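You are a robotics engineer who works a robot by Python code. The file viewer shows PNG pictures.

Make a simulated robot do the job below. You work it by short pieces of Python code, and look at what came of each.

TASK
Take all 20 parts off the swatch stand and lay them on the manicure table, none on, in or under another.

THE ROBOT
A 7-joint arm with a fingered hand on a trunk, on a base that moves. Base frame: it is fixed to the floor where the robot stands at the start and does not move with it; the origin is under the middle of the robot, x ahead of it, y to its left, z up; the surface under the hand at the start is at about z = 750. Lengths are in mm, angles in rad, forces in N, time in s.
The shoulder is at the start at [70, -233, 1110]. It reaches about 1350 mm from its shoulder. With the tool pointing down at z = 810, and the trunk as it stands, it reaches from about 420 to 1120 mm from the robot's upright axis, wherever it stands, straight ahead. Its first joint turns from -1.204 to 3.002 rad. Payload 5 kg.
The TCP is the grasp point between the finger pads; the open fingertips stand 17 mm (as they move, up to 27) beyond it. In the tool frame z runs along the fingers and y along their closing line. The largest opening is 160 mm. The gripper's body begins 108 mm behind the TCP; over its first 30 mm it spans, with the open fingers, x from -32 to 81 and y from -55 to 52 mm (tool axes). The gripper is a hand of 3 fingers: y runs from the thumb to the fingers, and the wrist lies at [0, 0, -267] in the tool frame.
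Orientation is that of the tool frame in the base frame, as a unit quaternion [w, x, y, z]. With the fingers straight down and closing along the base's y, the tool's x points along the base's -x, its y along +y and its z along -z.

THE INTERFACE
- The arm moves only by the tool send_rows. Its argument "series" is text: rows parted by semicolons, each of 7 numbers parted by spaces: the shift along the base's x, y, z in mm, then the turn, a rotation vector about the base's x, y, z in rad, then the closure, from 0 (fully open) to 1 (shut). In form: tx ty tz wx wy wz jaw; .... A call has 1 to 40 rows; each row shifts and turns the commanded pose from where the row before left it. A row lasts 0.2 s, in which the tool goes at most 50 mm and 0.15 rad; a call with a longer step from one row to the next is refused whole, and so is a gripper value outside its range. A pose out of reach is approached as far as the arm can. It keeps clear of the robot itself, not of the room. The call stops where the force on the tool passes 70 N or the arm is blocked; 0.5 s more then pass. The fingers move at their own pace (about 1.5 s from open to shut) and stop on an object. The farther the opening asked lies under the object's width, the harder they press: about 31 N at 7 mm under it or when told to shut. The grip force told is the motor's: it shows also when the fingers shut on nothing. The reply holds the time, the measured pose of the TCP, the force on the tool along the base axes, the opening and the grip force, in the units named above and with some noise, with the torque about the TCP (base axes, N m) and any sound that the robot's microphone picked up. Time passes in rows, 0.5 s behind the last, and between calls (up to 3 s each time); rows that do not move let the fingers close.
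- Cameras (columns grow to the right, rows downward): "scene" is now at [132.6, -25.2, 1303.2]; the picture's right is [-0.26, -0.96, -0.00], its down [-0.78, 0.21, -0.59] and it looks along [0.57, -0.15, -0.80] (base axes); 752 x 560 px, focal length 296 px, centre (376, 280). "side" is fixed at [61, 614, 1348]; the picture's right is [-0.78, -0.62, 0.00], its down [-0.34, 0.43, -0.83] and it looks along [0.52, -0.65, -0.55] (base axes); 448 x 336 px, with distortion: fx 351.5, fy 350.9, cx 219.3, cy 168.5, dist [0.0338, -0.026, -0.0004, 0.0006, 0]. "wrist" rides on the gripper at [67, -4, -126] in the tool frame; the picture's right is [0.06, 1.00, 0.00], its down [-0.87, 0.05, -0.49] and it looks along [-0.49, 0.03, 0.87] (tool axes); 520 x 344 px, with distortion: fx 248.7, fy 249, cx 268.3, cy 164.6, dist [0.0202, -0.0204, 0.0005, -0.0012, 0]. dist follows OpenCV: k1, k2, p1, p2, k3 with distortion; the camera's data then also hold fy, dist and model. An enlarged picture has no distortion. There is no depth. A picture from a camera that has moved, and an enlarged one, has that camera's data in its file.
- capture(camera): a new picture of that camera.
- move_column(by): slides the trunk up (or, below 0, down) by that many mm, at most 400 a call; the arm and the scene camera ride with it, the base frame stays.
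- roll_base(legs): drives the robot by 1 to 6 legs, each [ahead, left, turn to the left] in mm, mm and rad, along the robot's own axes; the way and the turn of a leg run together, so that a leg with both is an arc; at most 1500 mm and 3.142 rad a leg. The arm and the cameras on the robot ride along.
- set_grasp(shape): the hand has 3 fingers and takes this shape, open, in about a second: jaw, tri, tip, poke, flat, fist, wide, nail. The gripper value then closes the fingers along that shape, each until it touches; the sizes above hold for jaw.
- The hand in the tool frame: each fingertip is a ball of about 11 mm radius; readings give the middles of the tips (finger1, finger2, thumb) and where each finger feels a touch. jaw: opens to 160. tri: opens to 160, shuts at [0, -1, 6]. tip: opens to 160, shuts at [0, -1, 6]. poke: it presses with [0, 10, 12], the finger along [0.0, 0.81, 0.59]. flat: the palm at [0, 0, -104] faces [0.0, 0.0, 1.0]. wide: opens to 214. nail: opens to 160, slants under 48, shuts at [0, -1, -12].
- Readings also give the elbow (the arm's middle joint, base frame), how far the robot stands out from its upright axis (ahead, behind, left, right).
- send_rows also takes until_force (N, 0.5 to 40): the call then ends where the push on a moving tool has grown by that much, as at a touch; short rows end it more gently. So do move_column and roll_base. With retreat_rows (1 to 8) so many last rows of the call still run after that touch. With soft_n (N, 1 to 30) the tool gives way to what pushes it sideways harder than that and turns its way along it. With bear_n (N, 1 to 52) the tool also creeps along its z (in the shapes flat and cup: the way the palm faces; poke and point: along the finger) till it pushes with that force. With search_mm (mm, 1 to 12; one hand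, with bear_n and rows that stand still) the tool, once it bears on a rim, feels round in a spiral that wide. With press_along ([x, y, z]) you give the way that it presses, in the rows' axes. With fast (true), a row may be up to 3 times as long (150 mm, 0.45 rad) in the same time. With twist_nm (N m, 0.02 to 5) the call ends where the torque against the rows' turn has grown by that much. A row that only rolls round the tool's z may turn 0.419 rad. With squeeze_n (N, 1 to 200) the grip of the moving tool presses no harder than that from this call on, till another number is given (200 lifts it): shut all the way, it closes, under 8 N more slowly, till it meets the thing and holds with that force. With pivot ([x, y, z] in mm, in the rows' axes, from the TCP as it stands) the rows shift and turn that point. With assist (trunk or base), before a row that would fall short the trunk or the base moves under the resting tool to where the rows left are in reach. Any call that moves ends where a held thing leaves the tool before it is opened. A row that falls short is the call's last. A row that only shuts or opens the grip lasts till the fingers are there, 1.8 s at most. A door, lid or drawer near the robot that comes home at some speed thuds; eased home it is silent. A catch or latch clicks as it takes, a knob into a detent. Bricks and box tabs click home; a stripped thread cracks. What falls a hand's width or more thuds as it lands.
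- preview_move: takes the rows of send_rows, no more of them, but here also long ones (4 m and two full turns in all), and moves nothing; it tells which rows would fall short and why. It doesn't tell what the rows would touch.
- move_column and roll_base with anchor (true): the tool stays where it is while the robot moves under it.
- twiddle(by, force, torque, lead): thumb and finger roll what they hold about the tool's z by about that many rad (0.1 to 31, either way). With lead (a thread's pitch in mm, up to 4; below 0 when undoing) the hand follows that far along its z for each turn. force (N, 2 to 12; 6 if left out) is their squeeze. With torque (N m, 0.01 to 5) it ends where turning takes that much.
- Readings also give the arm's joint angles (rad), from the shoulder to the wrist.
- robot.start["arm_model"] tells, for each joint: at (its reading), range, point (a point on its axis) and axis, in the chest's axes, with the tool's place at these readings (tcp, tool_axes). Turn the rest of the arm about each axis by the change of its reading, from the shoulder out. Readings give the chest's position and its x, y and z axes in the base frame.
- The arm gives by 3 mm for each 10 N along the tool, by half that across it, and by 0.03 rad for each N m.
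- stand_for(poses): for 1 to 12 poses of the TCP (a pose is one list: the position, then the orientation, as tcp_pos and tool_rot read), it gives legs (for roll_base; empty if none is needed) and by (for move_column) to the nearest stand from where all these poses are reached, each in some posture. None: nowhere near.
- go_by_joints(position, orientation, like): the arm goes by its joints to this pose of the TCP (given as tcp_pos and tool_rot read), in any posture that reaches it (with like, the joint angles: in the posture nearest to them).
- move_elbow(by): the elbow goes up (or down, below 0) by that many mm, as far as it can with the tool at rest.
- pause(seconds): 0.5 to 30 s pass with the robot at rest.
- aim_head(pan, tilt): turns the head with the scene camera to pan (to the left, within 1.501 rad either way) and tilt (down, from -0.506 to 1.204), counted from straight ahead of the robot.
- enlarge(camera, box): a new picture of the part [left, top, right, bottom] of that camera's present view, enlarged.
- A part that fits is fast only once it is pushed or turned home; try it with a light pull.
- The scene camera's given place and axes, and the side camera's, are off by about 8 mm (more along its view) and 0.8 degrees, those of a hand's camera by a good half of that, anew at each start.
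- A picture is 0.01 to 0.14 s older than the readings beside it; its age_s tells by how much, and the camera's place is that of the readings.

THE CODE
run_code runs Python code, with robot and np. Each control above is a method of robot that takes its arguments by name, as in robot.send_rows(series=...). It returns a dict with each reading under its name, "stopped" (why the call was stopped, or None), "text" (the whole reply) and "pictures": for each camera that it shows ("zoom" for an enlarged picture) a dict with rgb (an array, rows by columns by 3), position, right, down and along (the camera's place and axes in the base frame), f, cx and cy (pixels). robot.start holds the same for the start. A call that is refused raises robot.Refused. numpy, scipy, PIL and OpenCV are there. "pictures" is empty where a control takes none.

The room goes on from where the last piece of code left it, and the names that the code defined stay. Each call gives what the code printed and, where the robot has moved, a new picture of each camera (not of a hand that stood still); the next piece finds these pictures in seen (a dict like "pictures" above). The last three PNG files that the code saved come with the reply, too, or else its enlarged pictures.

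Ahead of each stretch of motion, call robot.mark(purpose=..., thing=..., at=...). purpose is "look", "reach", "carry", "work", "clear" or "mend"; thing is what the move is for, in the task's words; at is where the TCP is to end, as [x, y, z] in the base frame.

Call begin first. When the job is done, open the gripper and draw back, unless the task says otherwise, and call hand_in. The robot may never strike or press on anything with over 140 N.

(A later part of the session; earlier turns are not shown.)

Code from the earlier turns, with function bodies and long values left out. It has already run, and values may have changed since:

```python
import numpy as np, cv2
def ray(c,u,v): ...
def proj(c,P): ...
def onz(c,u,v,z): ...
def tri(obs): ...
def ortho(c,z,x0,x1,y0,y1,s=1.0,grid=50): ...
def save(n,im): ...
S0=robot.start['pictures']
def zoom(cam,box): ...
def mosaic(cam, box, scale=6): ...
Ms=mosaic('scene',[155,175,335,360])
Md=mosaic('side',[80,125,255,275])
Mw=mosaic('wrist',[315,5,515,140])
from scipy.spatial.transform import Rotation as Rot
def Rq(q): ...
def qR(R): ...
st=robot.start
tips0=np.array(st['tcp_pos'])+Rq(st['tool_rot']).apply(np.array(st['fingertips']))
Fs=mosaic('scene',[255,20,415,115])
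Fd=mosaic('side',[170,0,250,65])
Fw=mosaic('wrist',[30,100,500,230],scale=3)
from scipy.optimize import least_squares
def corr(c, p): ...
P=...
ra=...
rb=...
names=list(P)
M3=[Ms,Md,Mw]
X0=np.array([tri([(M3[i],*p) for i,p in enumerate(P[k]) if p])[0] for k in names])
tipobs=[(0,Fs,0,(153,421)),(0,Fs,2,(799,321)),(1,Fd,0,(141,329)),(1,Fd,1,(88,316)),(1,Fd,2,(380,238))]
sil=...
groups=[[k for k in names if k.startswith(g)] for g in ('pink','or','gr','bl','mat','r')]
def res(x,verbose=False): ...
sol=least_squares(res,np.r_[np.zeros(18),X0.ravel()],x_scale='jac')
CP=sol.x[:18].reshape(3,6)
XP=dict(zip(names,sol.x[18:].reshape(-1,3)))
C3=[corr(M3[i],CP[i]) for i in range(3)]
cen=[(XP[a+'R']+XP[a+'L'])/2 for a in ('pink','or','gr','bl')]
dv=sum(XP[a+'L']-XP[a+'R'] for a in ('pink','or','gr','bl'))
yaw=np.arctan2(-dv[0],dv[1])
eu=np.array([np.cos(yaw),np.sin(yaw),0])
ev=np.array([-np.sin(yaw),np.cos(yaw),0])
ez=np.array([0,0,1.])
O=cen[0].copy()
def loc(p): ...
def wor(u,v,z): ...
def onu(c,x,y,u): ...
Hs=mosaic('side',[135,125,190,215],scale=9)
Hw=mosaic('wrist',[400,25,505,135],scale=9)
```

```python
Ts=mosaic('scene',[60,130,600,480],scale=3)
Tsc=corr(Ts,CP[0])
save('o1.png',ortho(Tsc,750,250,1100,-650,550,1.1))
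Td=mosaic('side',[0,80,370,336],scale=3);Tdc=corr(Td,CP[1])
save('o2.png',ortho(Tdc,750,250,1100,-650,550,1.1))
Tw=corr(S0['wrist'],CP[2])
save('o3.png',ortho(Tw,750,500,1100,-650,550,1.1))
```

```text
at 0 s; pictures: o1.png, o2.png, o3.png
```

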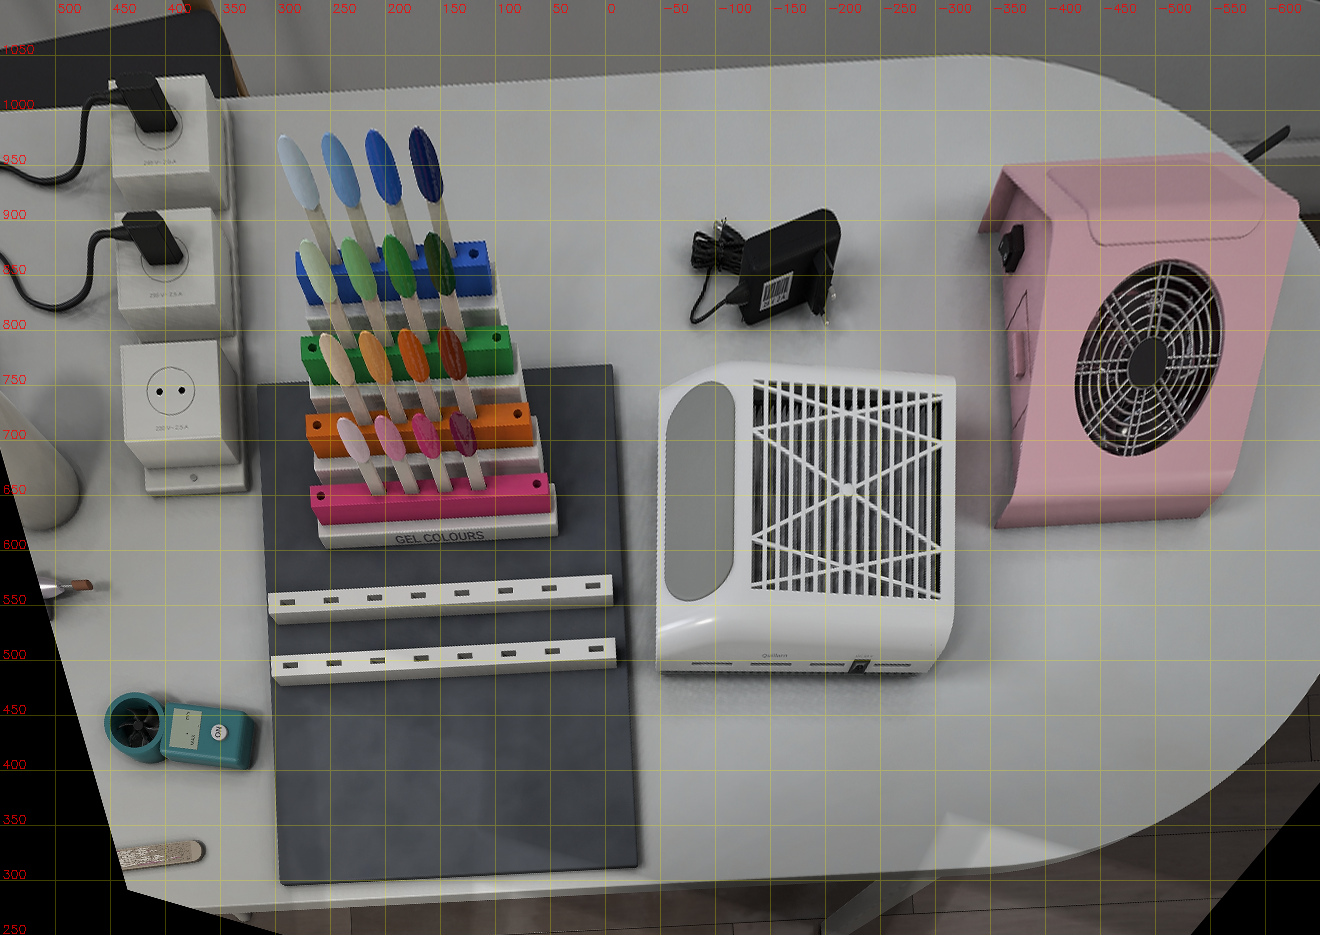

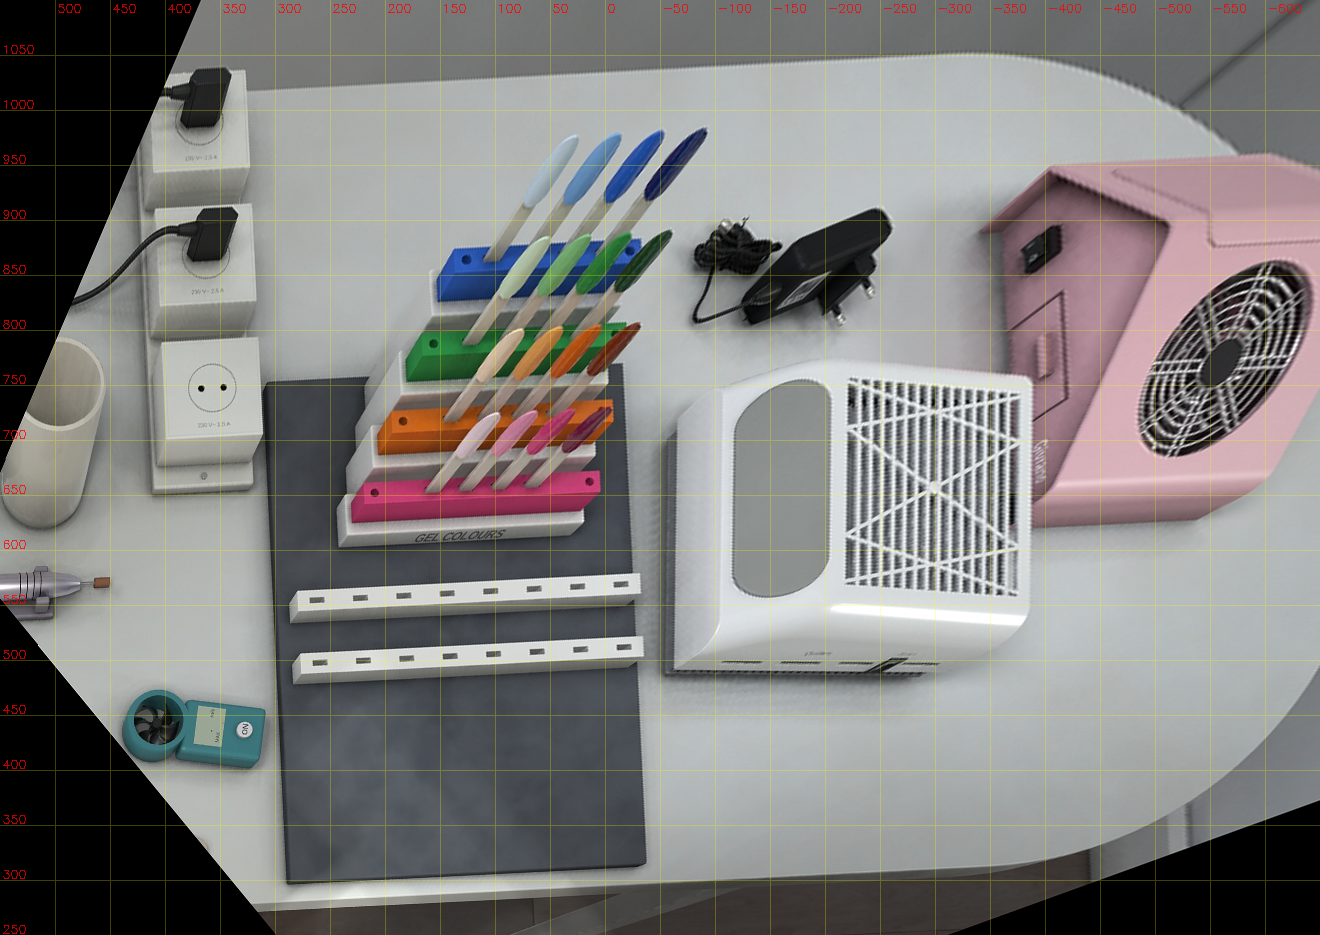

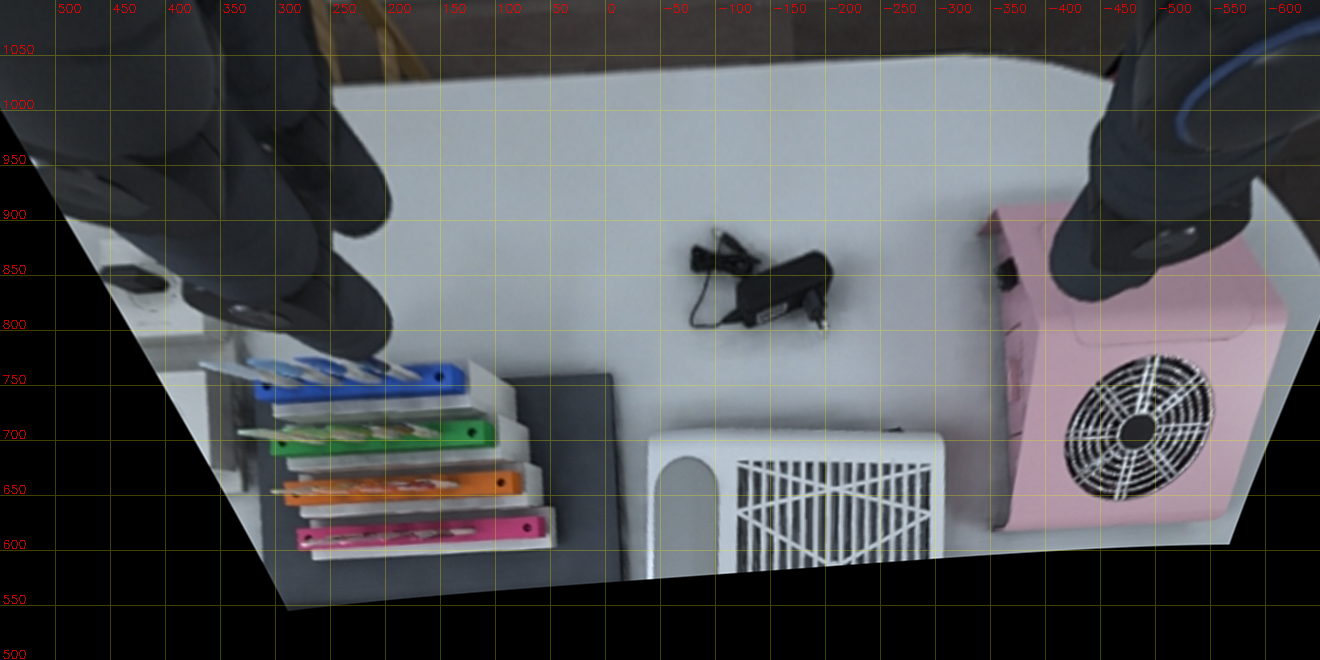

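```python
AM=robot.start['arm_model'];q0=np.array(AM['at']);RNG=np.array(AM['range'])
chest=np.array(st['chest position']);CA=np.array(st['chest axes']).T
def fk(q,dz=0,allp=False):
    R=np.eye(3);t=np.zeros(3);pts=[]
    for i in range(7):
        p=np.array(AM['point'][i]);a=np.array(AM['axis'][i]);a=a/np.linalg.norm(a)
        pts.append(R@p+t)
        Ri=Rot.from_rotvec(a*(q[i]-q0[i])).as_matrix()
        t=t+R@(p-Ri@p);R=R@Ri
    P_=CA@(R@np.array(AM['tcp'])+t)+chest+[0,0,dz];Rt=CA@R@np.array(AM['tool_axes']).T
    if allp: return [CA@p+chest+[0,0,dz] for p in pts]+[P_]
    return P_,Rot.from_matrix(Rt)
print(fk(q0)[0],qR(fk(q0)[1]),np.round(fk(q0,allp=True)))
def ik(p,R,qi,dz=0,w=0.02):
    def f(q):
        a,b=fk(q,dz);return np.r_[(a-p)/10,(b*R.inv()).as_rotvec()*30,w*(q-qi)]
    s=least_squares(f,np.clip(qi,RNG[:,0]+1e-3,RNG[:,1]-1e-3),bounds=(RNG[:,0],RNG[:,1]))
    return s.x,np.linalg.norm(s.fun[:6])
def toolR(ysign,tilt,extra_yaw=0,lean=0):
    # closing axis along ysign*u; tilt>0: fingers point to the left (+v) and down
    y=ysign*np.array([1.,0,0]);z=np.array([0,0,-1.]);x=np.cross(y,z)
    return Rot.from_rotvec([0,0,yaw+extra_yaw])*Rot.from_rotvec([0,lean,0])*Rot.from_rotvec([tilt,0,0])*Rot.from_matrix(np.stack([x,y,z],1))
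print(toolR(1,0.7).apply([0,0,1]),toolR(1,0.7).apply([1,0,0]))
for ys in (1,-1):
  for tilt in (0.7,-0.7):
    print('ysign',ys,'grasp tilt',tilt)
    for p in (wor(104,-42,903),wor(-4,42,838),wor(-4,-42,838)):
        q,e=ik(p,toolR(ys,tilt),q0);print('  G',p.round(),q.round(2),round(e,2),fk(q,allp=True)[3].round())
    t2=tilt-np.sign(tilt)*1.5
    for p in ([810,230,765],[810,0,765],[980,230,765],[980,0,765],[340,-100,765],[440,-100,765],[340,-350,765]):
        q2,e=ik(np.array(p),toolR(ys,t2),q);print('  P',p,q2.round(2),round(e,2),fk(q2,allp=True)[3].round())
```

```text
[ 679.5451  -115.6352  1117.17689] [0.0016497007202470543, 0.00017537884115006747, 0.9999980184337992, -0.001100390053784093] [[  70. -146. 1110.]
 [  70. -234. 1110.]
 [ 171. -316. 1217.]
 [ 430. -475. 1469.]
 [ 622.  -96. 1457.]
 [ 679. -115. 1384.]
 [ 679. -115. 1329.]
 [ 680. -116. 1117.]]
[-0.03400184  0.64331975 -0.76484219] [-0.04036841  0.76377612  0.64421769]
ysign 1 grasp tilt 0.7
  G [722. 110. 903.] [ 1.68  0.59 -1.57  1.88 -0.91  0.29  2.95] 0.0 [ 555. -514. 1164.]
  G [610. 188. 838.] [ 1.16  0.39 -1.02  2.03 -1.38 -0.11  3.  ] 0.0 [ 566. -415.  915.]
  G [614. 104. 838.] [ 1.44  0.64 -1.39  2.12 -1.02  0.07  3.  ] 0.0 [ 539. -541. 1055.]
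  P [810, 230, 765] [ 1.92 -0.4  -2.26  1.16 -1.47  0.42  2.84] 10.53 [ 554.   12. 1258.]
  P [810, 0, 765] [ 1.96 -0.39 -2.57  1.26 -1.47  0.56  2.77] 0.26 [ 557.   -4. 1273.]
  P [980, 230, 765] [ 1.77 -0.4  -2.27  0.76 -1.47  0.22  2.52] 14.18 [ 571.   12. 1185.]
  P [980, 0, 765] [ 1.79 -0.34 -2.57  0.83 -1.47  0.4   2.46] 5.33 [ 587.  -28. 1195.]
  P [340, -100, 765] [ 2.06 -0.24 -2.26  2.07 -1.47  0.74  3.  ] 19.73 [ 556.  -70. 1342.]
  P [440, -100, 765] [ 2.07 -0.19 -2.3   2.01 -1.47  0.63  3.  ] 14.29 [ 562. -100. 1348.]
  P [340, -350, 765] [ 2.21  0.51 -2.57  2.51 -1.33  0.14  3.  ] 14.84 [ 492. -488. 1383.]
ysign 1 grasp tilt -0.7
  G [722. 110. 903.] [ 2.23 -0.4  -2.34  1.43 -1.47  0.73  2.86] 1.3 [ 486.   10. 1400.]
  G [610. 188. 838.] [ 2.15 -0.4  -2.16  1.53 -1.47  0.7   3.  ] 5.01 [ 503.   14. 1370.]
  G [614. 104. 838.] [ 2.18 -0.4  -2.26  1.59 -1.47  0.72  3.  ] 2.85 [ 498.   12. 1379.]
  P [810, 230, 765] [ 1.65  0.34 -1.89  1.56 -0.5   0.34  2.91] 0.0 [ 611. -387. 1139.]
  P [810, 0, 765] [ 1.72  0.66 -2.01  1.69 -0.49  0.48  2.75] 0.0 [ 531. -553. 1165.]
  P [980, 230, 765] [ 1.6   0.14 -1.89  0.99 -0.59  0.66  2.71] 0.0 [ 631. -278. 1116.]
  P [980, 0, 765] [ 1.65  0.44 -1.95  1.15 -0.61  0.76  2.58] 0.0 [ 592. -442. 1136.]
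  P [340, -100, 765] [ 2.02  1.12 -2.57  2.51 -0.33  0.18  2.61] 6.03 [ 323. -730. 1195.]
  P [440, -100, 765] [ 1.95  1.13 -2.33  2.5  -0.45  0.09  2.73] 0.0 [ 326. -730. 1183.]
  P [340, -350, 765] [ 2.    1.88 -2.11  2.43 -1.16  0.51  2.19] 0.0 [ -48. -779. 1034.]
ysign -1 grasp tilt 0.7
  G [722. 110. 903.] [ 1.93  0.55 -1.94  1.9  -0.59  0.37 -0.08] 0.0 [ 539. -500. 1274.]
  G [610. 188. 838.] [ 1.83  0.46 -1.9   2.08 -0.57  0.09  0.05] 0.0 [ 575. -452. 1232.]
  G [614. 104. 838.] [ 1.85  0.62 -1.92  2.14 -0.59  0.15 -0.04] 0.0 [ 534. -530. 1227.]
  P [810, 230, 765] [ 1.92 -0.4  -2.26  1.16 -1.47  0.42 -0.3 ] 10.52 [ 554.   12. 1258.]
  P [810, 0, 765] [ 1.96 -0.39 -2.57  1.26 -1.47  0.56 -0.37] 0.25 [ 557.   -4. 1273.]
  P [980, 230, 765] [ 1.77 -0.4  -2.27  0.76 -1.47  0.22 -0.62] 14.17 [ 571.   12. 1185.]
  P [980, 0, 765] [ 1.8  -0.34 -2.57  0.83 -1.47  0.4  -0.68] 5.32 [ 587.  -28. 1195.]
  P [340, -100, 765] [ 2.08 -0.32 -2.12  2.43 -1.25  0.49  0.82] 0.0 [ 536.  -29. 1349.]
  P [440, -100, 765] [ 2.08 -0.22 -2.22  2.28 -1.35  0.45  0.54] 0.0 [ 554.  -82. 1354.]
  P [340, -350, 765] [ 2.01  0.01 -2.57  2.51 -1.27  0.19  0.56] 7.12 [ 591. -222. 1323.]
ysign -1 grasp tilt -0.7
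  G [722. 110. 903.] [ 2.23 -0.4  -2.34  1.43 -1.47  0.73 -0.28] 1.29 [ 486.   10. 1400.]
  G [610. 188. 838.] [ 2.15 -0.4  -2.13  1.58 -1.47  0.65  0.01] 3.52 [ 503.   15. 1369.]
  G [614. 104. 838.] [ 2.17 -0.38 -2.21  1.65 -1.47  0.66 -0.  ] 0.0 [ 503.    4. 1380.]
  P [810, 230, 765] [ 1.65  0.34 -1.9   1.56 -0.49  0.34 -0.23] 0.0 [ 611. -386. 1140.]
  P [810, 0, 765] [ 1.72  0.66 -2.01  1.69 -0.49  0.48 -0.39] 0.0 [ 530. -553. 1165.]
  P [980, 230, 765] [ 1.61  0.14 -1.91  1.   -0.57  0.67 -0.41] 0.0 [ 631. -278. 1119.]
  P [980, 0, 765] [ 1.66  0.44 -1.97  1.15 -0.59  0.77 -0.55] 0.0 [ 592. -442. 1139.]
  P [340, -100, 765] [ 2.01  1.12 -2.57  2.51 -0.33  0.18 -0.53] 6.03 [ 322. -730. 1195.]
  P [440, -100, 765] [ 1.92  1.14 -2.3   2.5  -0.46  0.09 -0.42] 0.0 [ 323. -733. 1176.]
  P [340, -350, 765] [ 1.99  1.88 -2.1   2.43 -1.15  0.51 -0.96] 0.0 [ -48. -780. 1037.]
at 0 s; pictures: none, as the robot has not moved
```

```python
def best(p,R,dz,qi):
    def f(q):
        a,b=fk(q,dz);m=np.minimum(q-RNG[:,0],RNG[:,1]-q)
        return np.r_[(a-p)/2,(b*R.inv()).as_rotvec()*150,0.01*(q-qi),np.maximum(0,0.5-m)]
    s=least_squares(f,np.clip(qi,RNG[:,0]+1e-2,RNG[:,1]-1e-2),bounds=(RNG[:,0],RNG[:,1]),max_nfev=60)
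    q=s.x;m=np.minimum(q-RNG[:,0],RNG[:,1]-q).min()
    return q,(m if np.linalg.norm(s.fun[:6])<0.3 else -1)
qi=np.array([1.9,0.3,-1.9,1.6,-0.9,0.3,0])
for dz in (0,150,300):
    g=[best(p,toolR(-1,0.8),dz,qi)[1] for p in (wor(104,-42,903),wor(-4,42,838),wor(-4,-42,838))]
    print('dz',dz,'grasp',np.round(g,2))
    for psi in (0,0.4,0.8,1.57,2.3,2.7):
        m=[best(np.array(p),toolR(-1,-0.7,psi),dz,qi)[1] for p in ([810,250,765],[810,0,765],[970,250,765],[970,0,765],[340,-100,765],[440,-100,765],[340,-350,765],[440,-350,765])]
        print('   psi',psi,np.round(m,2))
```

```text
dz 0 grasp [0.61 0.43 0.38]
   psi 0 [-1.    0.   -1.   -1.    0.04  0.19 -1.   -1.  ]
   psi 0.4 [-1.    0.09 -1.    0.   -1.    0.06 -1.   -1.  ]
   psi 0.8 [-1.    0.18 -1.    0.16 -1.   -1.   -1.   -1.  ]
   psi 1.57 [ 0.25  0.42  0.31  0.5  -1.   -1.   -1.   -1.  ]
   psi 2.3 [ 0.5   0.35  0.45  0.26 -1.   -1.   -1.   -1.  ]
   psi 2.7 [ 0.26  0.    0.21  0.02 -1.   -1.   -1.   -1.  ]
dz 150 grasp [0.64 0.51 0.46]
   psi 0 [-1.    0.   -1.   -1.    0.09  0.16 -1.    0.  ]
   psi 0.4 [-1.    0.04 -1.    0.   -1.    0.08 -1.   -1.  ]
   psi 0.8 [-1.    0.13  0.06  0.17 -1.    0.   -1.   -1.  ]
   psi 1.57 [ 0.28  0.48  0.32  0.5  -1.   -1.   -1.   -1.  ]
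   psi 2.3 [ 0.45  0.18  0.36  0.19 -1.   -1.   -1.   -1.  ]
   psi 2.7 [ 0.16 -1.    0.14  0.   -1.   -1.   -1.   -1.  ]
dz 300 grasp [0.58 0.55 0.55]
   psi 0 [-1.    0.   -1.   -1.    0.05  0.07 -1.    0.  ]
   psi 0.4 [-1.    0.   -1.    0.15 -1.    0.   -1.   -1.  ]
   psi 0.8 [-1.    0.11  0.    0.26 -1.   -1.    0.11 -1.  ]
   psi 1.57 [ 0.37  0.5   0.29  0.5   0.13  0.2  -1.   -1.  ]
   psi 2.3 [ 0.32  0.07  0.27  0.14 -1.   -1.   -1.   -1.  ]
   psi 2.7 [ 0.07 -1.    0.09  0.   -1.   -1.   -1.   -1.  ]
at 0 s; pictures: none, as the robot has not moved
```

```python
def o2w(px,py): return np.array([1100-py/1.1,550-px/1.1,750.])
def tri_o(p1,p2):
    a_=proj(Tsc,o2w(*p1));b_=proj(Tdc,o2w(*p2));return tri([(Tsc,*a_),(Tdc,*b_)])
for nm,p1,p2 in [('grille centre',(847,490),(933,487)),('grille FL',(752,587),(845,586)),('grille BL',(754,381),(847,378)),('pad front',(690,600),(765,596)),('socket1 hole',(160,391),(201,388)),('socket1 FR',(232,462),(262,462)),('plug1 top',(158,212),(233,207)),('adapter top',(826,209),(880,208)),('pinkfan',(1147,362),(1226,363))]:
    p,e=tri_o(p1,p2);print(nm,p.round(),loc(p).round(),e)
robot.mark(purpose='reach',thing='dark blue swatch stick',at=[float(x) for x in wor(103,-42,906)])
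r=robot.set_grasp(shape='tip');print(r['text'])
```

```text
grille centre [ 591. -196.  818.] [ -44. -341.  818.] [0.4, 0.4]
grille FL [ 508. -120.  822.] [-122. -260.  822.] [1.5, 1.5]
grille BL [ 674. -121.  821.] [  43. -271.  821.] [0.1, 0.1]
pad front [510. -72. 809.] [-118. -213.  809.] [0.2, 0.2]
socket1 hole [710. 380. 782.] [107. 228. 782.] [0.5, 0.5]
socket1 FR [656. 323. 773.] [ 50. 175. 773.] [0.4, 0.4]
plug1 top [832. 364. 805.] [227. 206. 805.] [1.0, 1.0]
adapter top [ 849. -187.  794.] [ 215. -345.  794.] [0.1, 0.1]
pinkfan [ 693. -436.  816.] [  46. -586.  816.] [1.0, 1.0]
time: 0.9
tcp_pos: [684.1, -116.9, 1112.4]
tool_rot: [-0.001, 0.0, 1.0, 0.001]
contact_force: [0.0, 0.3, -0.1]
ft_torque: [0.01, -0.02, 0.01]
gripper_width: 160.2
grasp_force: 0.0
shape: tip
fingertips: [[15.1, 90.3, 6.7], [-14.1, 89.9, 6.2], [0.2, -91.2, 4.8]]
joint angles: [2.381, 0.506, -1.932, 1.838, -1.461, 0.684, 1.239]
elbow: [429.7, -474.0, 1468.0]
trunk travel left (down, up): [-500.0, 440.0]
robot x, y, heading: [-0.4, -0.2, 0.001]
stands out: [748.0, 280.0, 280.0, 568.0]
chest position: [4.4, -4.6, 1109.3]
chest axes: [[1.0, 0.0, -0.0041], [0.0, 1.0, 0.0032], [0.0041, -0.0032, 1.0]]
head pan, tilt: [-0.265, 0.93]
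at 1 s; pictures: scene, wrist, side
```

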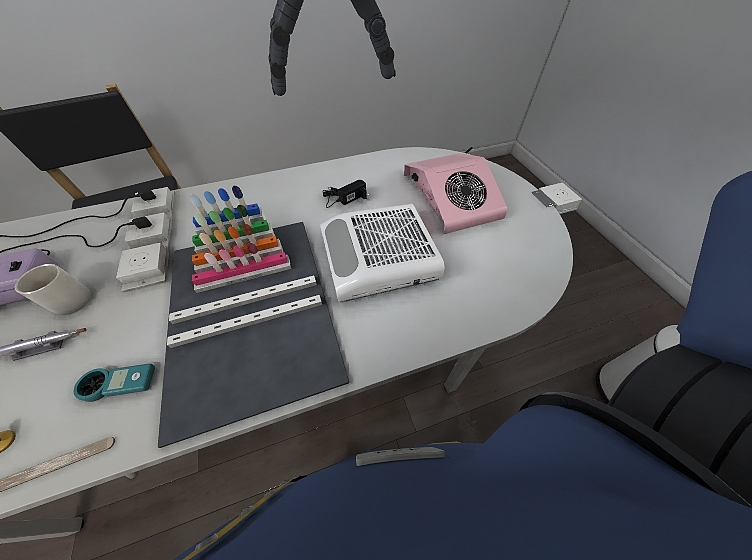

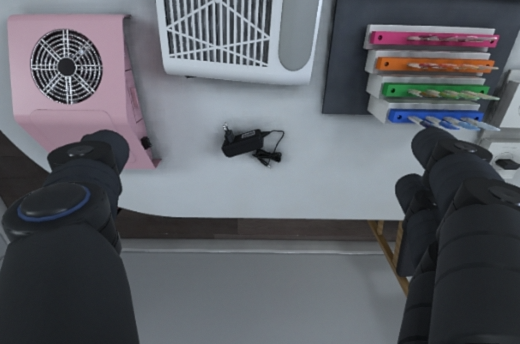

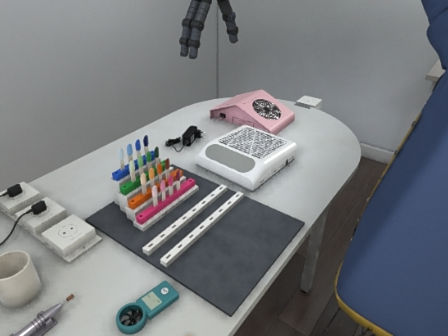

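```python
from scipy.spatial.transform import Slerp
from scipy.ndimage import gaussian_filter1d
CMD={'p':np.array([683.8,-116.9,1112.6]),'R':Rq([0,0,1,0.001]),'j':0.0}
LAST={'r':r}
def rows_of(poses):
    p,R=CMD['p'],CMD['R'];out=[]
    for P_,R_,j in poses:
        out.append(' '.join('%.3f'%x for x in P_-p)+' '+' '.join('%.5f'%x for x in (R_*R.inv()).as_rotvec())+' %.4f'%j);p,R=P_,R_
    return '; '.join(out)
def path(wps,smooth=0.9,w=0.14):
    # wps: (pos, Rot, jaw, mm per row); corners are rounded, the start and the end eased
    p,R,j=CMD['p'],CMD['R'],CMD['j'];T=[0];Ps=[p];Rs=[R];Js=[j]
    for P_,R_,j_,v in wps:
        T.append(T[-1]+max(np.linalg.norm(P_-p)/v,(R_*R.inv()).magnitude()/w,0.3));Ps.append(P_);Rs.append(R_);Js.append(j_);p,R=P_,R_
    pad=2*smooth;n=int(np.ceil(T[-1]+2*pad*0.6));k=20
    t=np.linspace(-pad*0.6,T[-1]+pad*0.6,n*k+1);tc=np.clip(t,0,T[-1]);sg=max(1e-3,smooth*0.6/(t[1]-t[0]))
    Pd=np.stack([np.interp(tc,T,np.array(Ps)[:,i]) for i in range(3)],1);Jd=np.interp(tc,T,Js)
    Q=Slerp(T,Rot.concatenate(Rs))(tc).as_quat()
    for i in range(1,len(Q)):
        if Q[i]@Q[i-1]<0:Q[i]*=-1
    Pd=gaussian_filter1d(Pd,sg,axis=0,mode='nearest');Q=gaussian_filter1d(Q,sg,axis=0,mode='nearest')
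    out=[(Pd[i*k],Rot.from_quat(Q[i*k]),float(Jd[i*k])) for i in range(1,n)]
    return out+[(np.array(Ps[-1],float),Rs[-1],Js[-1])]
def show(r):
    R=Rq(r['tool_rot']);p=np.array(r['tcp_pos'])
    print('t',r['time'],'stop',r['stopped'],'| uvz',loc(p).round(1),'err',(p-CMD['p']).round(1),(R*CMD['R'].inv()).as_rotvec().round(3),'F',r['contact_force'],'w',r['gripper_width'],'g',r['grasp_force'],'q',np.round(r['joint angles'],2))
def go(poses,**kw):
    r=robot.send_rows(series=rows_of(poses),**kw)
    if r['stopped']: CMD.update(p=np.array(r['tcp_pos']),R=Rq(r['tool_rot']),j=poses[-1][2])
    else: CMD.update(p=poses[-1][0].copy(),R=poses[-1][1],j=poses[-1][2])
    LAST['r']=r;show(r);return r
def prev(poses): 
    r=robot.preview_move(series=rows_of(poses));print(r['text']);return r
def mark(pu,th,p): robot.mark(purpose=pu,thing=th,at=[round(float(x),1) for x in p])
def tipsw(r): return np.array(r['tcp_pos'])+Rq(r['tool_rot']).apply(np.array(r['fingertips']))
ALPHA=0.85
Rg=toolR(-1,ALPHA)
pg=wor(103,-42,906)-Rg.apply([0,0,6])
pre=pg-Rg.apply([0,0,55])
pp=path([(pre-Rg.apply([0,0,40]),Rg,0.88,45),(pre,Rg,0.88,25)])
print(len(pp));rp=prev(pp)
```

```text
17
every row is in reach
fingertips at the last pose, as now bent (base frame): [[633.0, 55.0, 932.0], [632.0, 75.0, 955.0], [814.0, 73.0, 945.0]]
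at 1 s; pictures: scene, wrist, side
```

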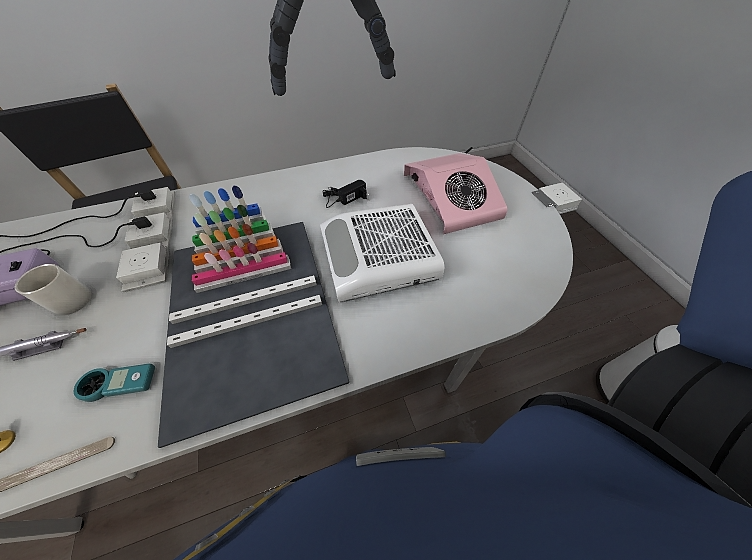

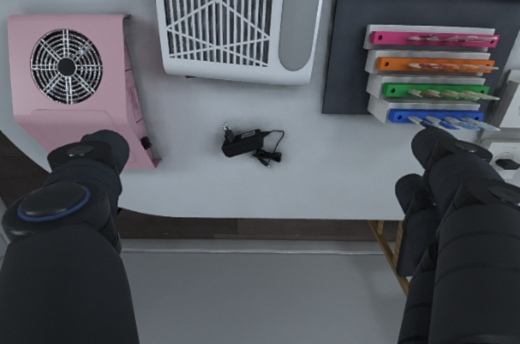

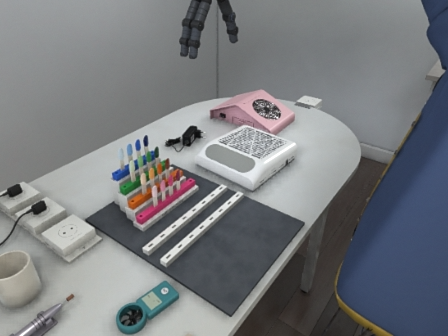

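```python
mark('reach','dark blue swatch stick',pg)
r=go(pp);print(r['text'])
A1=mosaic('scene',[215,110,400,230],scale=5);A2=mosaic('side',[110,60,260,190],scale=6)
save('a1.png',A1['rgb']);save('a2.png',A2['rgb'])
A3=mosaic('wrist',[170,40,370,260],scale=4);save('a3.png',A3['rgb'])
```

```text
t 5.4 stop None | uvz [101.6 -89.1 947.8] err [-1.3 -1.4  1.5] [ 0.001 -0.003 -0.005] F [-0.6, 0.2, 0.2] w 18.7 g 0.1 q [ 2.01  0.68 -2.03  1.96 -0.4   0.45 -0.06]
time: 5.4
tcp_pos: [722.2, 62.8, 947.8]
tool_rot: [-0.286, 0.66, -0.628, -0.298]
contact_force: [-0.6, 0.2, 0.2]
ft_torque: [-0.02, 0.02, 0.0]
gripper_width: 18.7
grasp_force: 0.1
shape: tip
fingertips: [[15.0, 20.0, 5.8], [-14.2, 20.1, 6.5], [0.0, -22.6, 4.6]]
joint angles: [2.014, 0.679, -2.026, 1.955, -0.403, 0.452, -0.063]
elbow: [489.3, -558.0, 1290.6]
joints allow a turn about the tool's z of: [3.142, -3.142]
trunk travel left (down, up): [-500.0, 440.0]
robot x, y, heading: [-0.4, -0.2, 0.001]
stands out: [800.0, 280.0, 280.0, 658.0]
chest position: [5.2, -4.1, 1107.8]
chest axes: [[1.0, 0.0001, -0.0045], [-0.0001, 1.0, 0.0036], [0.0045, -0.0036, 1.0]]
head pan, tilt: [-0.265, 0.93]
at 5 s; pictures: scene, wrist, side, a1.png, a2.png, a3.png
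```

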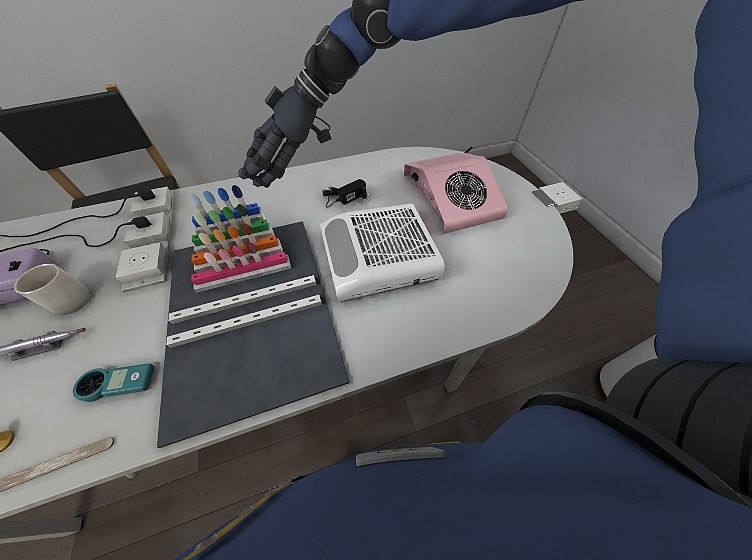

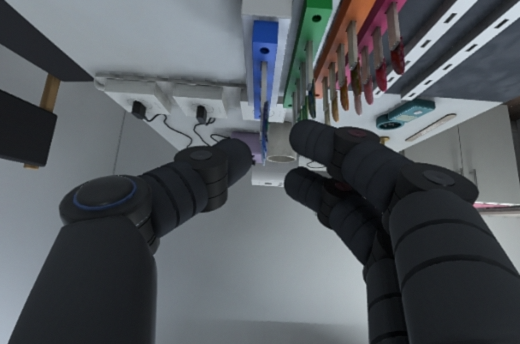

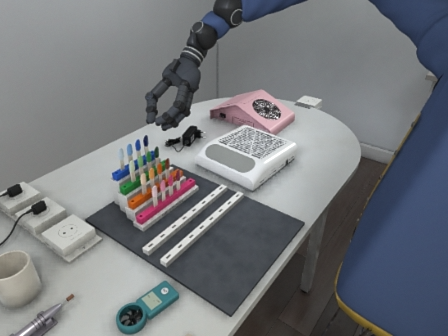

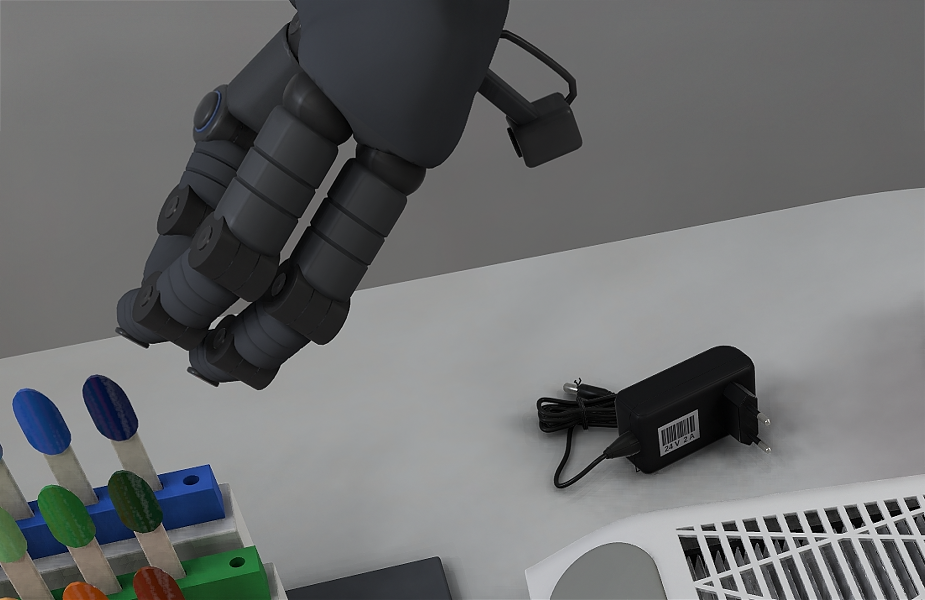

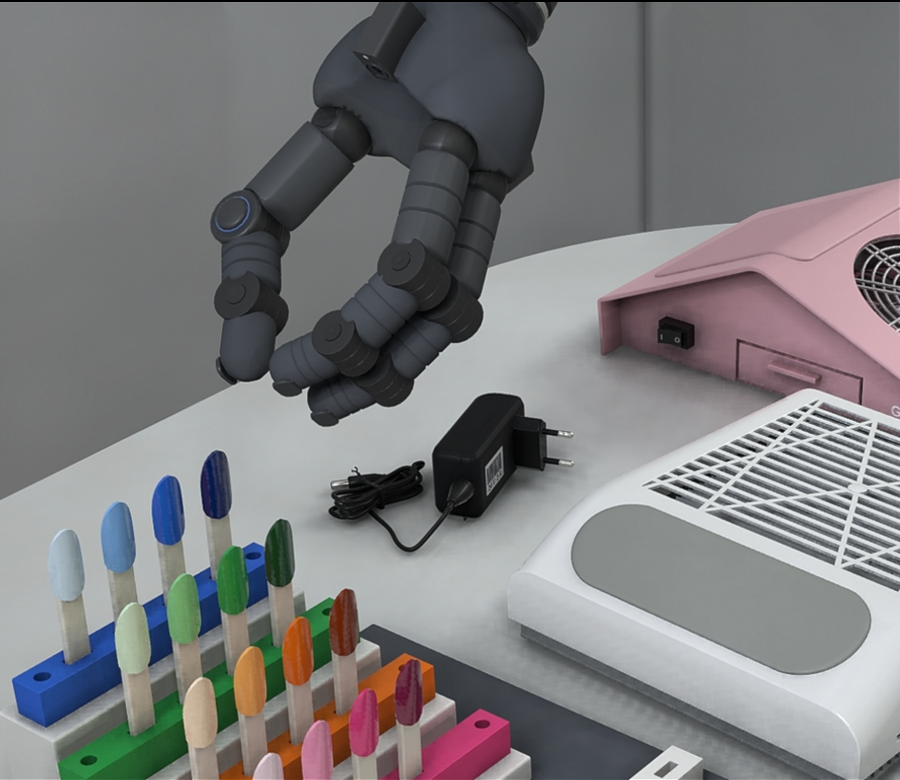

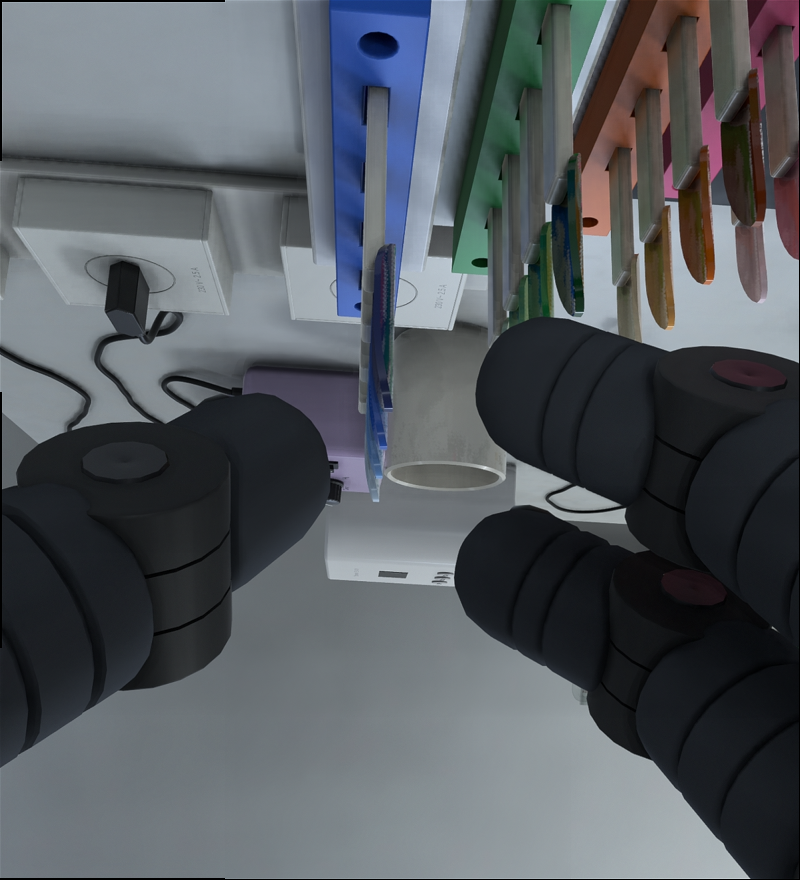

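```python
r1=r;R1=Rq(r['tool_rot']);p1=np.array(r['tcp_pos'])
B=[corr(A1,CP[0]),corr(A2,CP[1]),corr(A3,CP[2])]
print(A1['position'],A3['position'])
for nm,a_,b_ in [('f2 DIP',(146,298),(328,333)),('f2 PIP',(206,240),(400,263)),('th DIP',(173,208),(228,293)),('th PIP',(207,110),(232,212)),('f2 nail',(116,330),(272,383)),('f1 nail',(188,369),(312,416))]:
    p,e=tri([(B[0],*a_),(B[1],*b_)]);print(nm,R1.inv().apply(p-p1).round(1),e)
def onx(c,x,y,X):
    o,d=ray(c,x,y);o=R1.inv().apply(o-p1);d=R1.inv().apply(d);return o+d*(X-o[0])/d[0]
print('wrist f1 DIP',onx(B[2],748,375,27).round(1),'f2 DIP',onx(B[2],694,586,-2).round(1),'th DIP',onx(B[2],124,462,13).round(1))
for i,(n,c) in enumerate(zip(('b1','b2','b3'),B)):
    im=(255*(c['rgb']/255.)**0.6).astype(np.uint8)
    for t in tipsw(r):
        d=t-c['position'];d/=np.linalg.norm(d);e1=np.cross(d,[0,0,1]);e1/=np.linalg.norm(e1);e2=np.cross(d,e1)
        cv2.polylines(im,[np.round(proj(c,np.array([t+11*(np.cos(a)*e1+np.sin(a)*e2) for a in np.linspace(0,6.29,40)]))).astype(np.int32)],False,(255,0,0),1)
    for k in ('blR','blL','grR','grL','orL'):
        u=proj(c,XP[k]);cv2.drawMarker(im,(int(u[0]),int(u[1])),(255,255,0),0,9,1)
    for row in range(4):
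        for v in (-42,-14,14,42):
            u=proj(c,wor(36*row-6.8,v,856.7+22*row));cv2.drawMarker(im,(int(u[0]),int(u[1])),(255,0,0),0,7,1)
    save(n+'.png',im)
```

```text
[ 133.1  -25.7 1301.9] [734.4 -74.1 981.2]
f2 DIP [-27.2  38.6  -9.3] [0.2, 0.2]
f2 PIP [-28.   54.7 -48.7] [1.0, 1.0]
th DIP [-12.8 -36.5 -14.7] [0.5, 0.5]
th PIP [-16.9 -55.4 -50.3] [0.3, 0.3]
f2 nail [-22.4  20.3  18.3] [0.1, 0.1]
f1 nail [ 8.3 20.8 18.4] [0.8, 0.8]
wrist f1 DIP [ 27.   35.7 -13.1] f2 DIP [ -2.   35.8 -13.1] th DIP [ 13.  -34.9 -16.8]
at 5 s; pictures: b1.png, b2.png, b3.png
```

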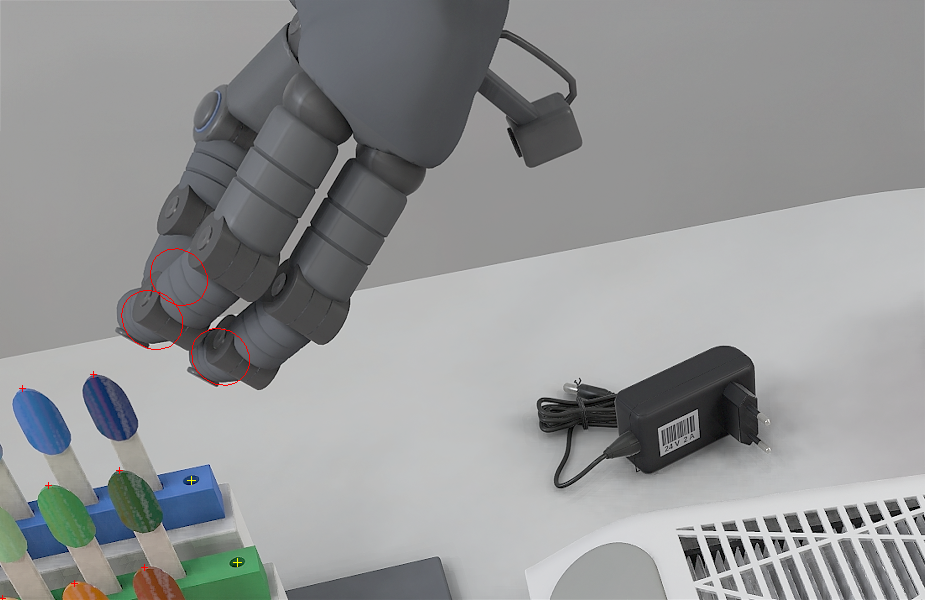

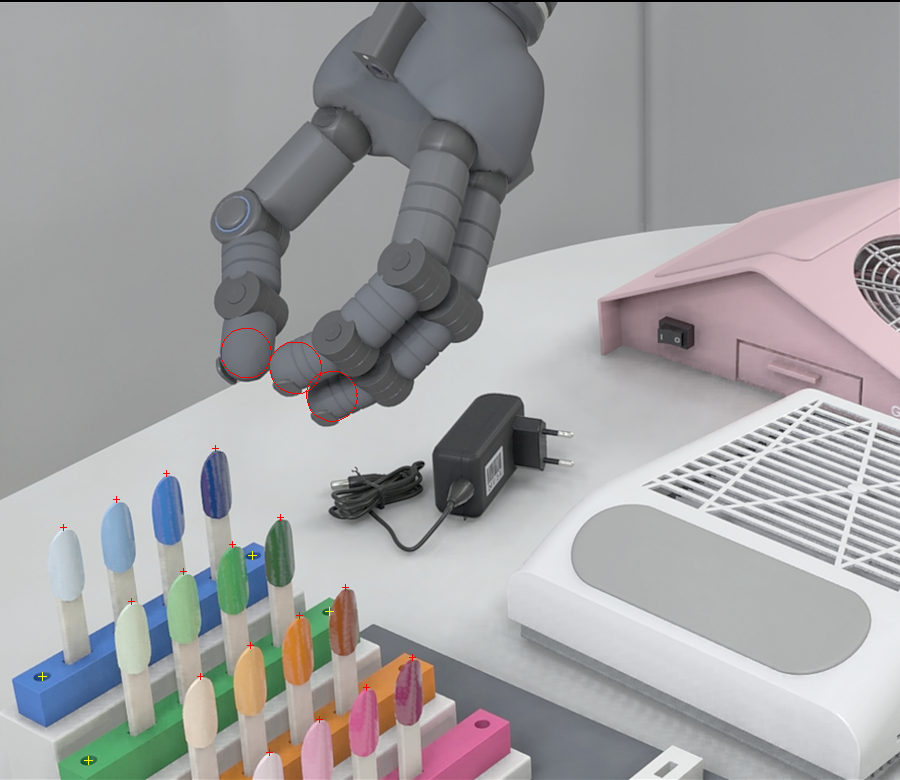

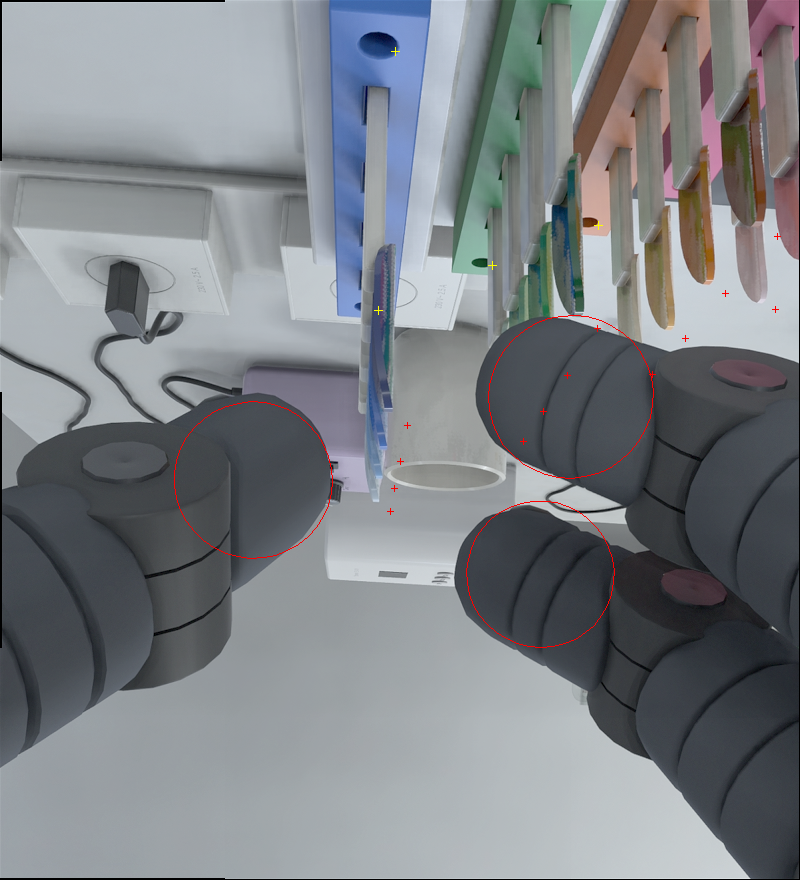

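```python
def stickpts():
    p=[]
    for z in np.arange(0,36,2.):
        for v in (-6,0,6):
            for u in (-1.75,1.75):p.append((u,v,z))
    for z in np.arange(28,65.6,1.5):
        hw=8.5*max(0.0,1-abs((z-46.7)/19)**2.8)**0.5;uc=-2.6-4.2*(z-28)/37.5
        for v in np.linspace(-hw,hw,7):
            for du in (-1.2,1.2):p.append((uc+du,v,z))
    return np.array(p)
SP=stickpts()
def handdist(pts,p,R,w):
    q=R.inv().apply(pts-p);dy=(w-18.7)/2;out=[]
    for x,tip,dip,pip,mcp in [(15,(20,6),(37,-11.5),(54.5,-48.5),(30,-105)),(-14.2,(20,6),(37,-11.5),(54.5,-48.5),(30,-105)),(0,(-22.6,4.6),(-36,-15.5),(-55.4,-50.3),(-30,-105))]:
        s=np.sign(tip[0]);J=[np.array([x,a[0]+s*dy*k,a[1]]) for a,k in ((tip,1),(dip,0.8),(pip,0.4),(mcp,0))];d=[]
        for a,b_,r_ in ((J[0],J[1],11),(J[1],J[2],12),(J[2],J[3],13)):
            t=np.clip((q-a)@(b_-a)/((b_-a)@(b_-a)),0,1);d.append((np.linalg.norm(q-a-t[:,None]*(b_-a),axis=1)-r_).min())
        for c_,r_,h in ((J[1],12.5,12),(J[2],14.5,13)):
            e=q-c_;dr=np.hypot(e[:,1],e[:,2])-r_;dx=abs(e[:,0])-h
            d.append((np.hypot(np.maximum(dr,0),np.maximum(dx,0))+np.minimum(np.maximum(dr,dx),0)).min())
        out.append(min(d))
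    return np.array(out)
def Rloc(al,be=0,ro=0):
    return Rot.from_rotvec([0,0,-yaw])*toolR(-1,al)*Rot.from_rotvec([be,0,0])*Rot.from_rotvec([0,0,ro])
others=np.vstack([SP+[-36,v,-22] for v in (0,28)]+[SP+[0,28,0],SP+[36,28,22],SP+[-72,0,-44]])
PC=np.array([0,-1.3,5.4])
for al in (0.6,0.75,0.85,1.0,1.15):
    s=''
    for be in (0,0.15,0.3):
        R=Rloc(al,be)
        for w in (14,3):
            c_=np.array([-4,0,45.]);s+=' | be%.2f w%d %s'%(be,w,handdist(others,c_-R.apply(PC),R,w).round(0))
    print(al,s)
print(Rloc(0.85,0.15).apply([0,0,1]),Rloc(0.85,0.15).apply([0,1,0]))
A4=mosaic('wrist',[240,50,380,170],scale=7);save('a4.png',(255*(A4['rgb']/255.)**0.7).astype(np.uint8))
```

```text
0.6  | be0.00 w14 [ 4.  6. 15.] | be0.00 w3 [ 5.  2. 13.] | be0.15 w14 [-1.  2. 17.] | be0.15 w3 [ 0.  2. 14.] | be0.30 w14 [-6.  0. 18.] | be0.30 w3 [-4.  1. 14.]
0.75  | be0.00 w14 [ 3.  6. 16.] | be0.00 w3 [ 5.  3. 13.] | be0.15 w14 [-2.  2. 17.] | be0.15 w3 [-1.  2. 14.] | be0.30 w14 [-6.  1. 19.] | be0.30 w3 [-6.  1. 15.]
0.85  | be0.00 w14 [ 2.  6. 16.] | be0.00 w3 [ 4.  4. 13.] | be0.15 w14 [-2.  3. 18.] | be0.15 w3 [-1.  3. 14.] | be0.30 w14 [-7.  2. 19.] | be0.30 w3 [-6.  1. 15.]
1.0  | be0.00 w14 [ 1.  6. 16.] | be0.00 w3 [ 3.  5. 13.] | be0.15 w14 [-4.  3. 18.] | be0.15 w3 [-2.  3. 14.] | be0.30 w14 [-8.  3. 19.] | be0.30 w3 [-7.  2. 15.]
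1.15  | be0.00 w14 [-1.  6. 16.] | be0.00 w3 [ 2.  6. 13.] | be0.15 w14 [-5.  3. 18.] | be0.15 w3 [-3.  3. 14.] | be0.30 w14 [-10.   3.  20.] | be0.30 w3 [-9.  3. 16.]
[ 0.14943813  0.74284434 -0.65257225] [-0.98877108  0.11226994 -0.09862665]
at 5 s; pictures: a4.png
```

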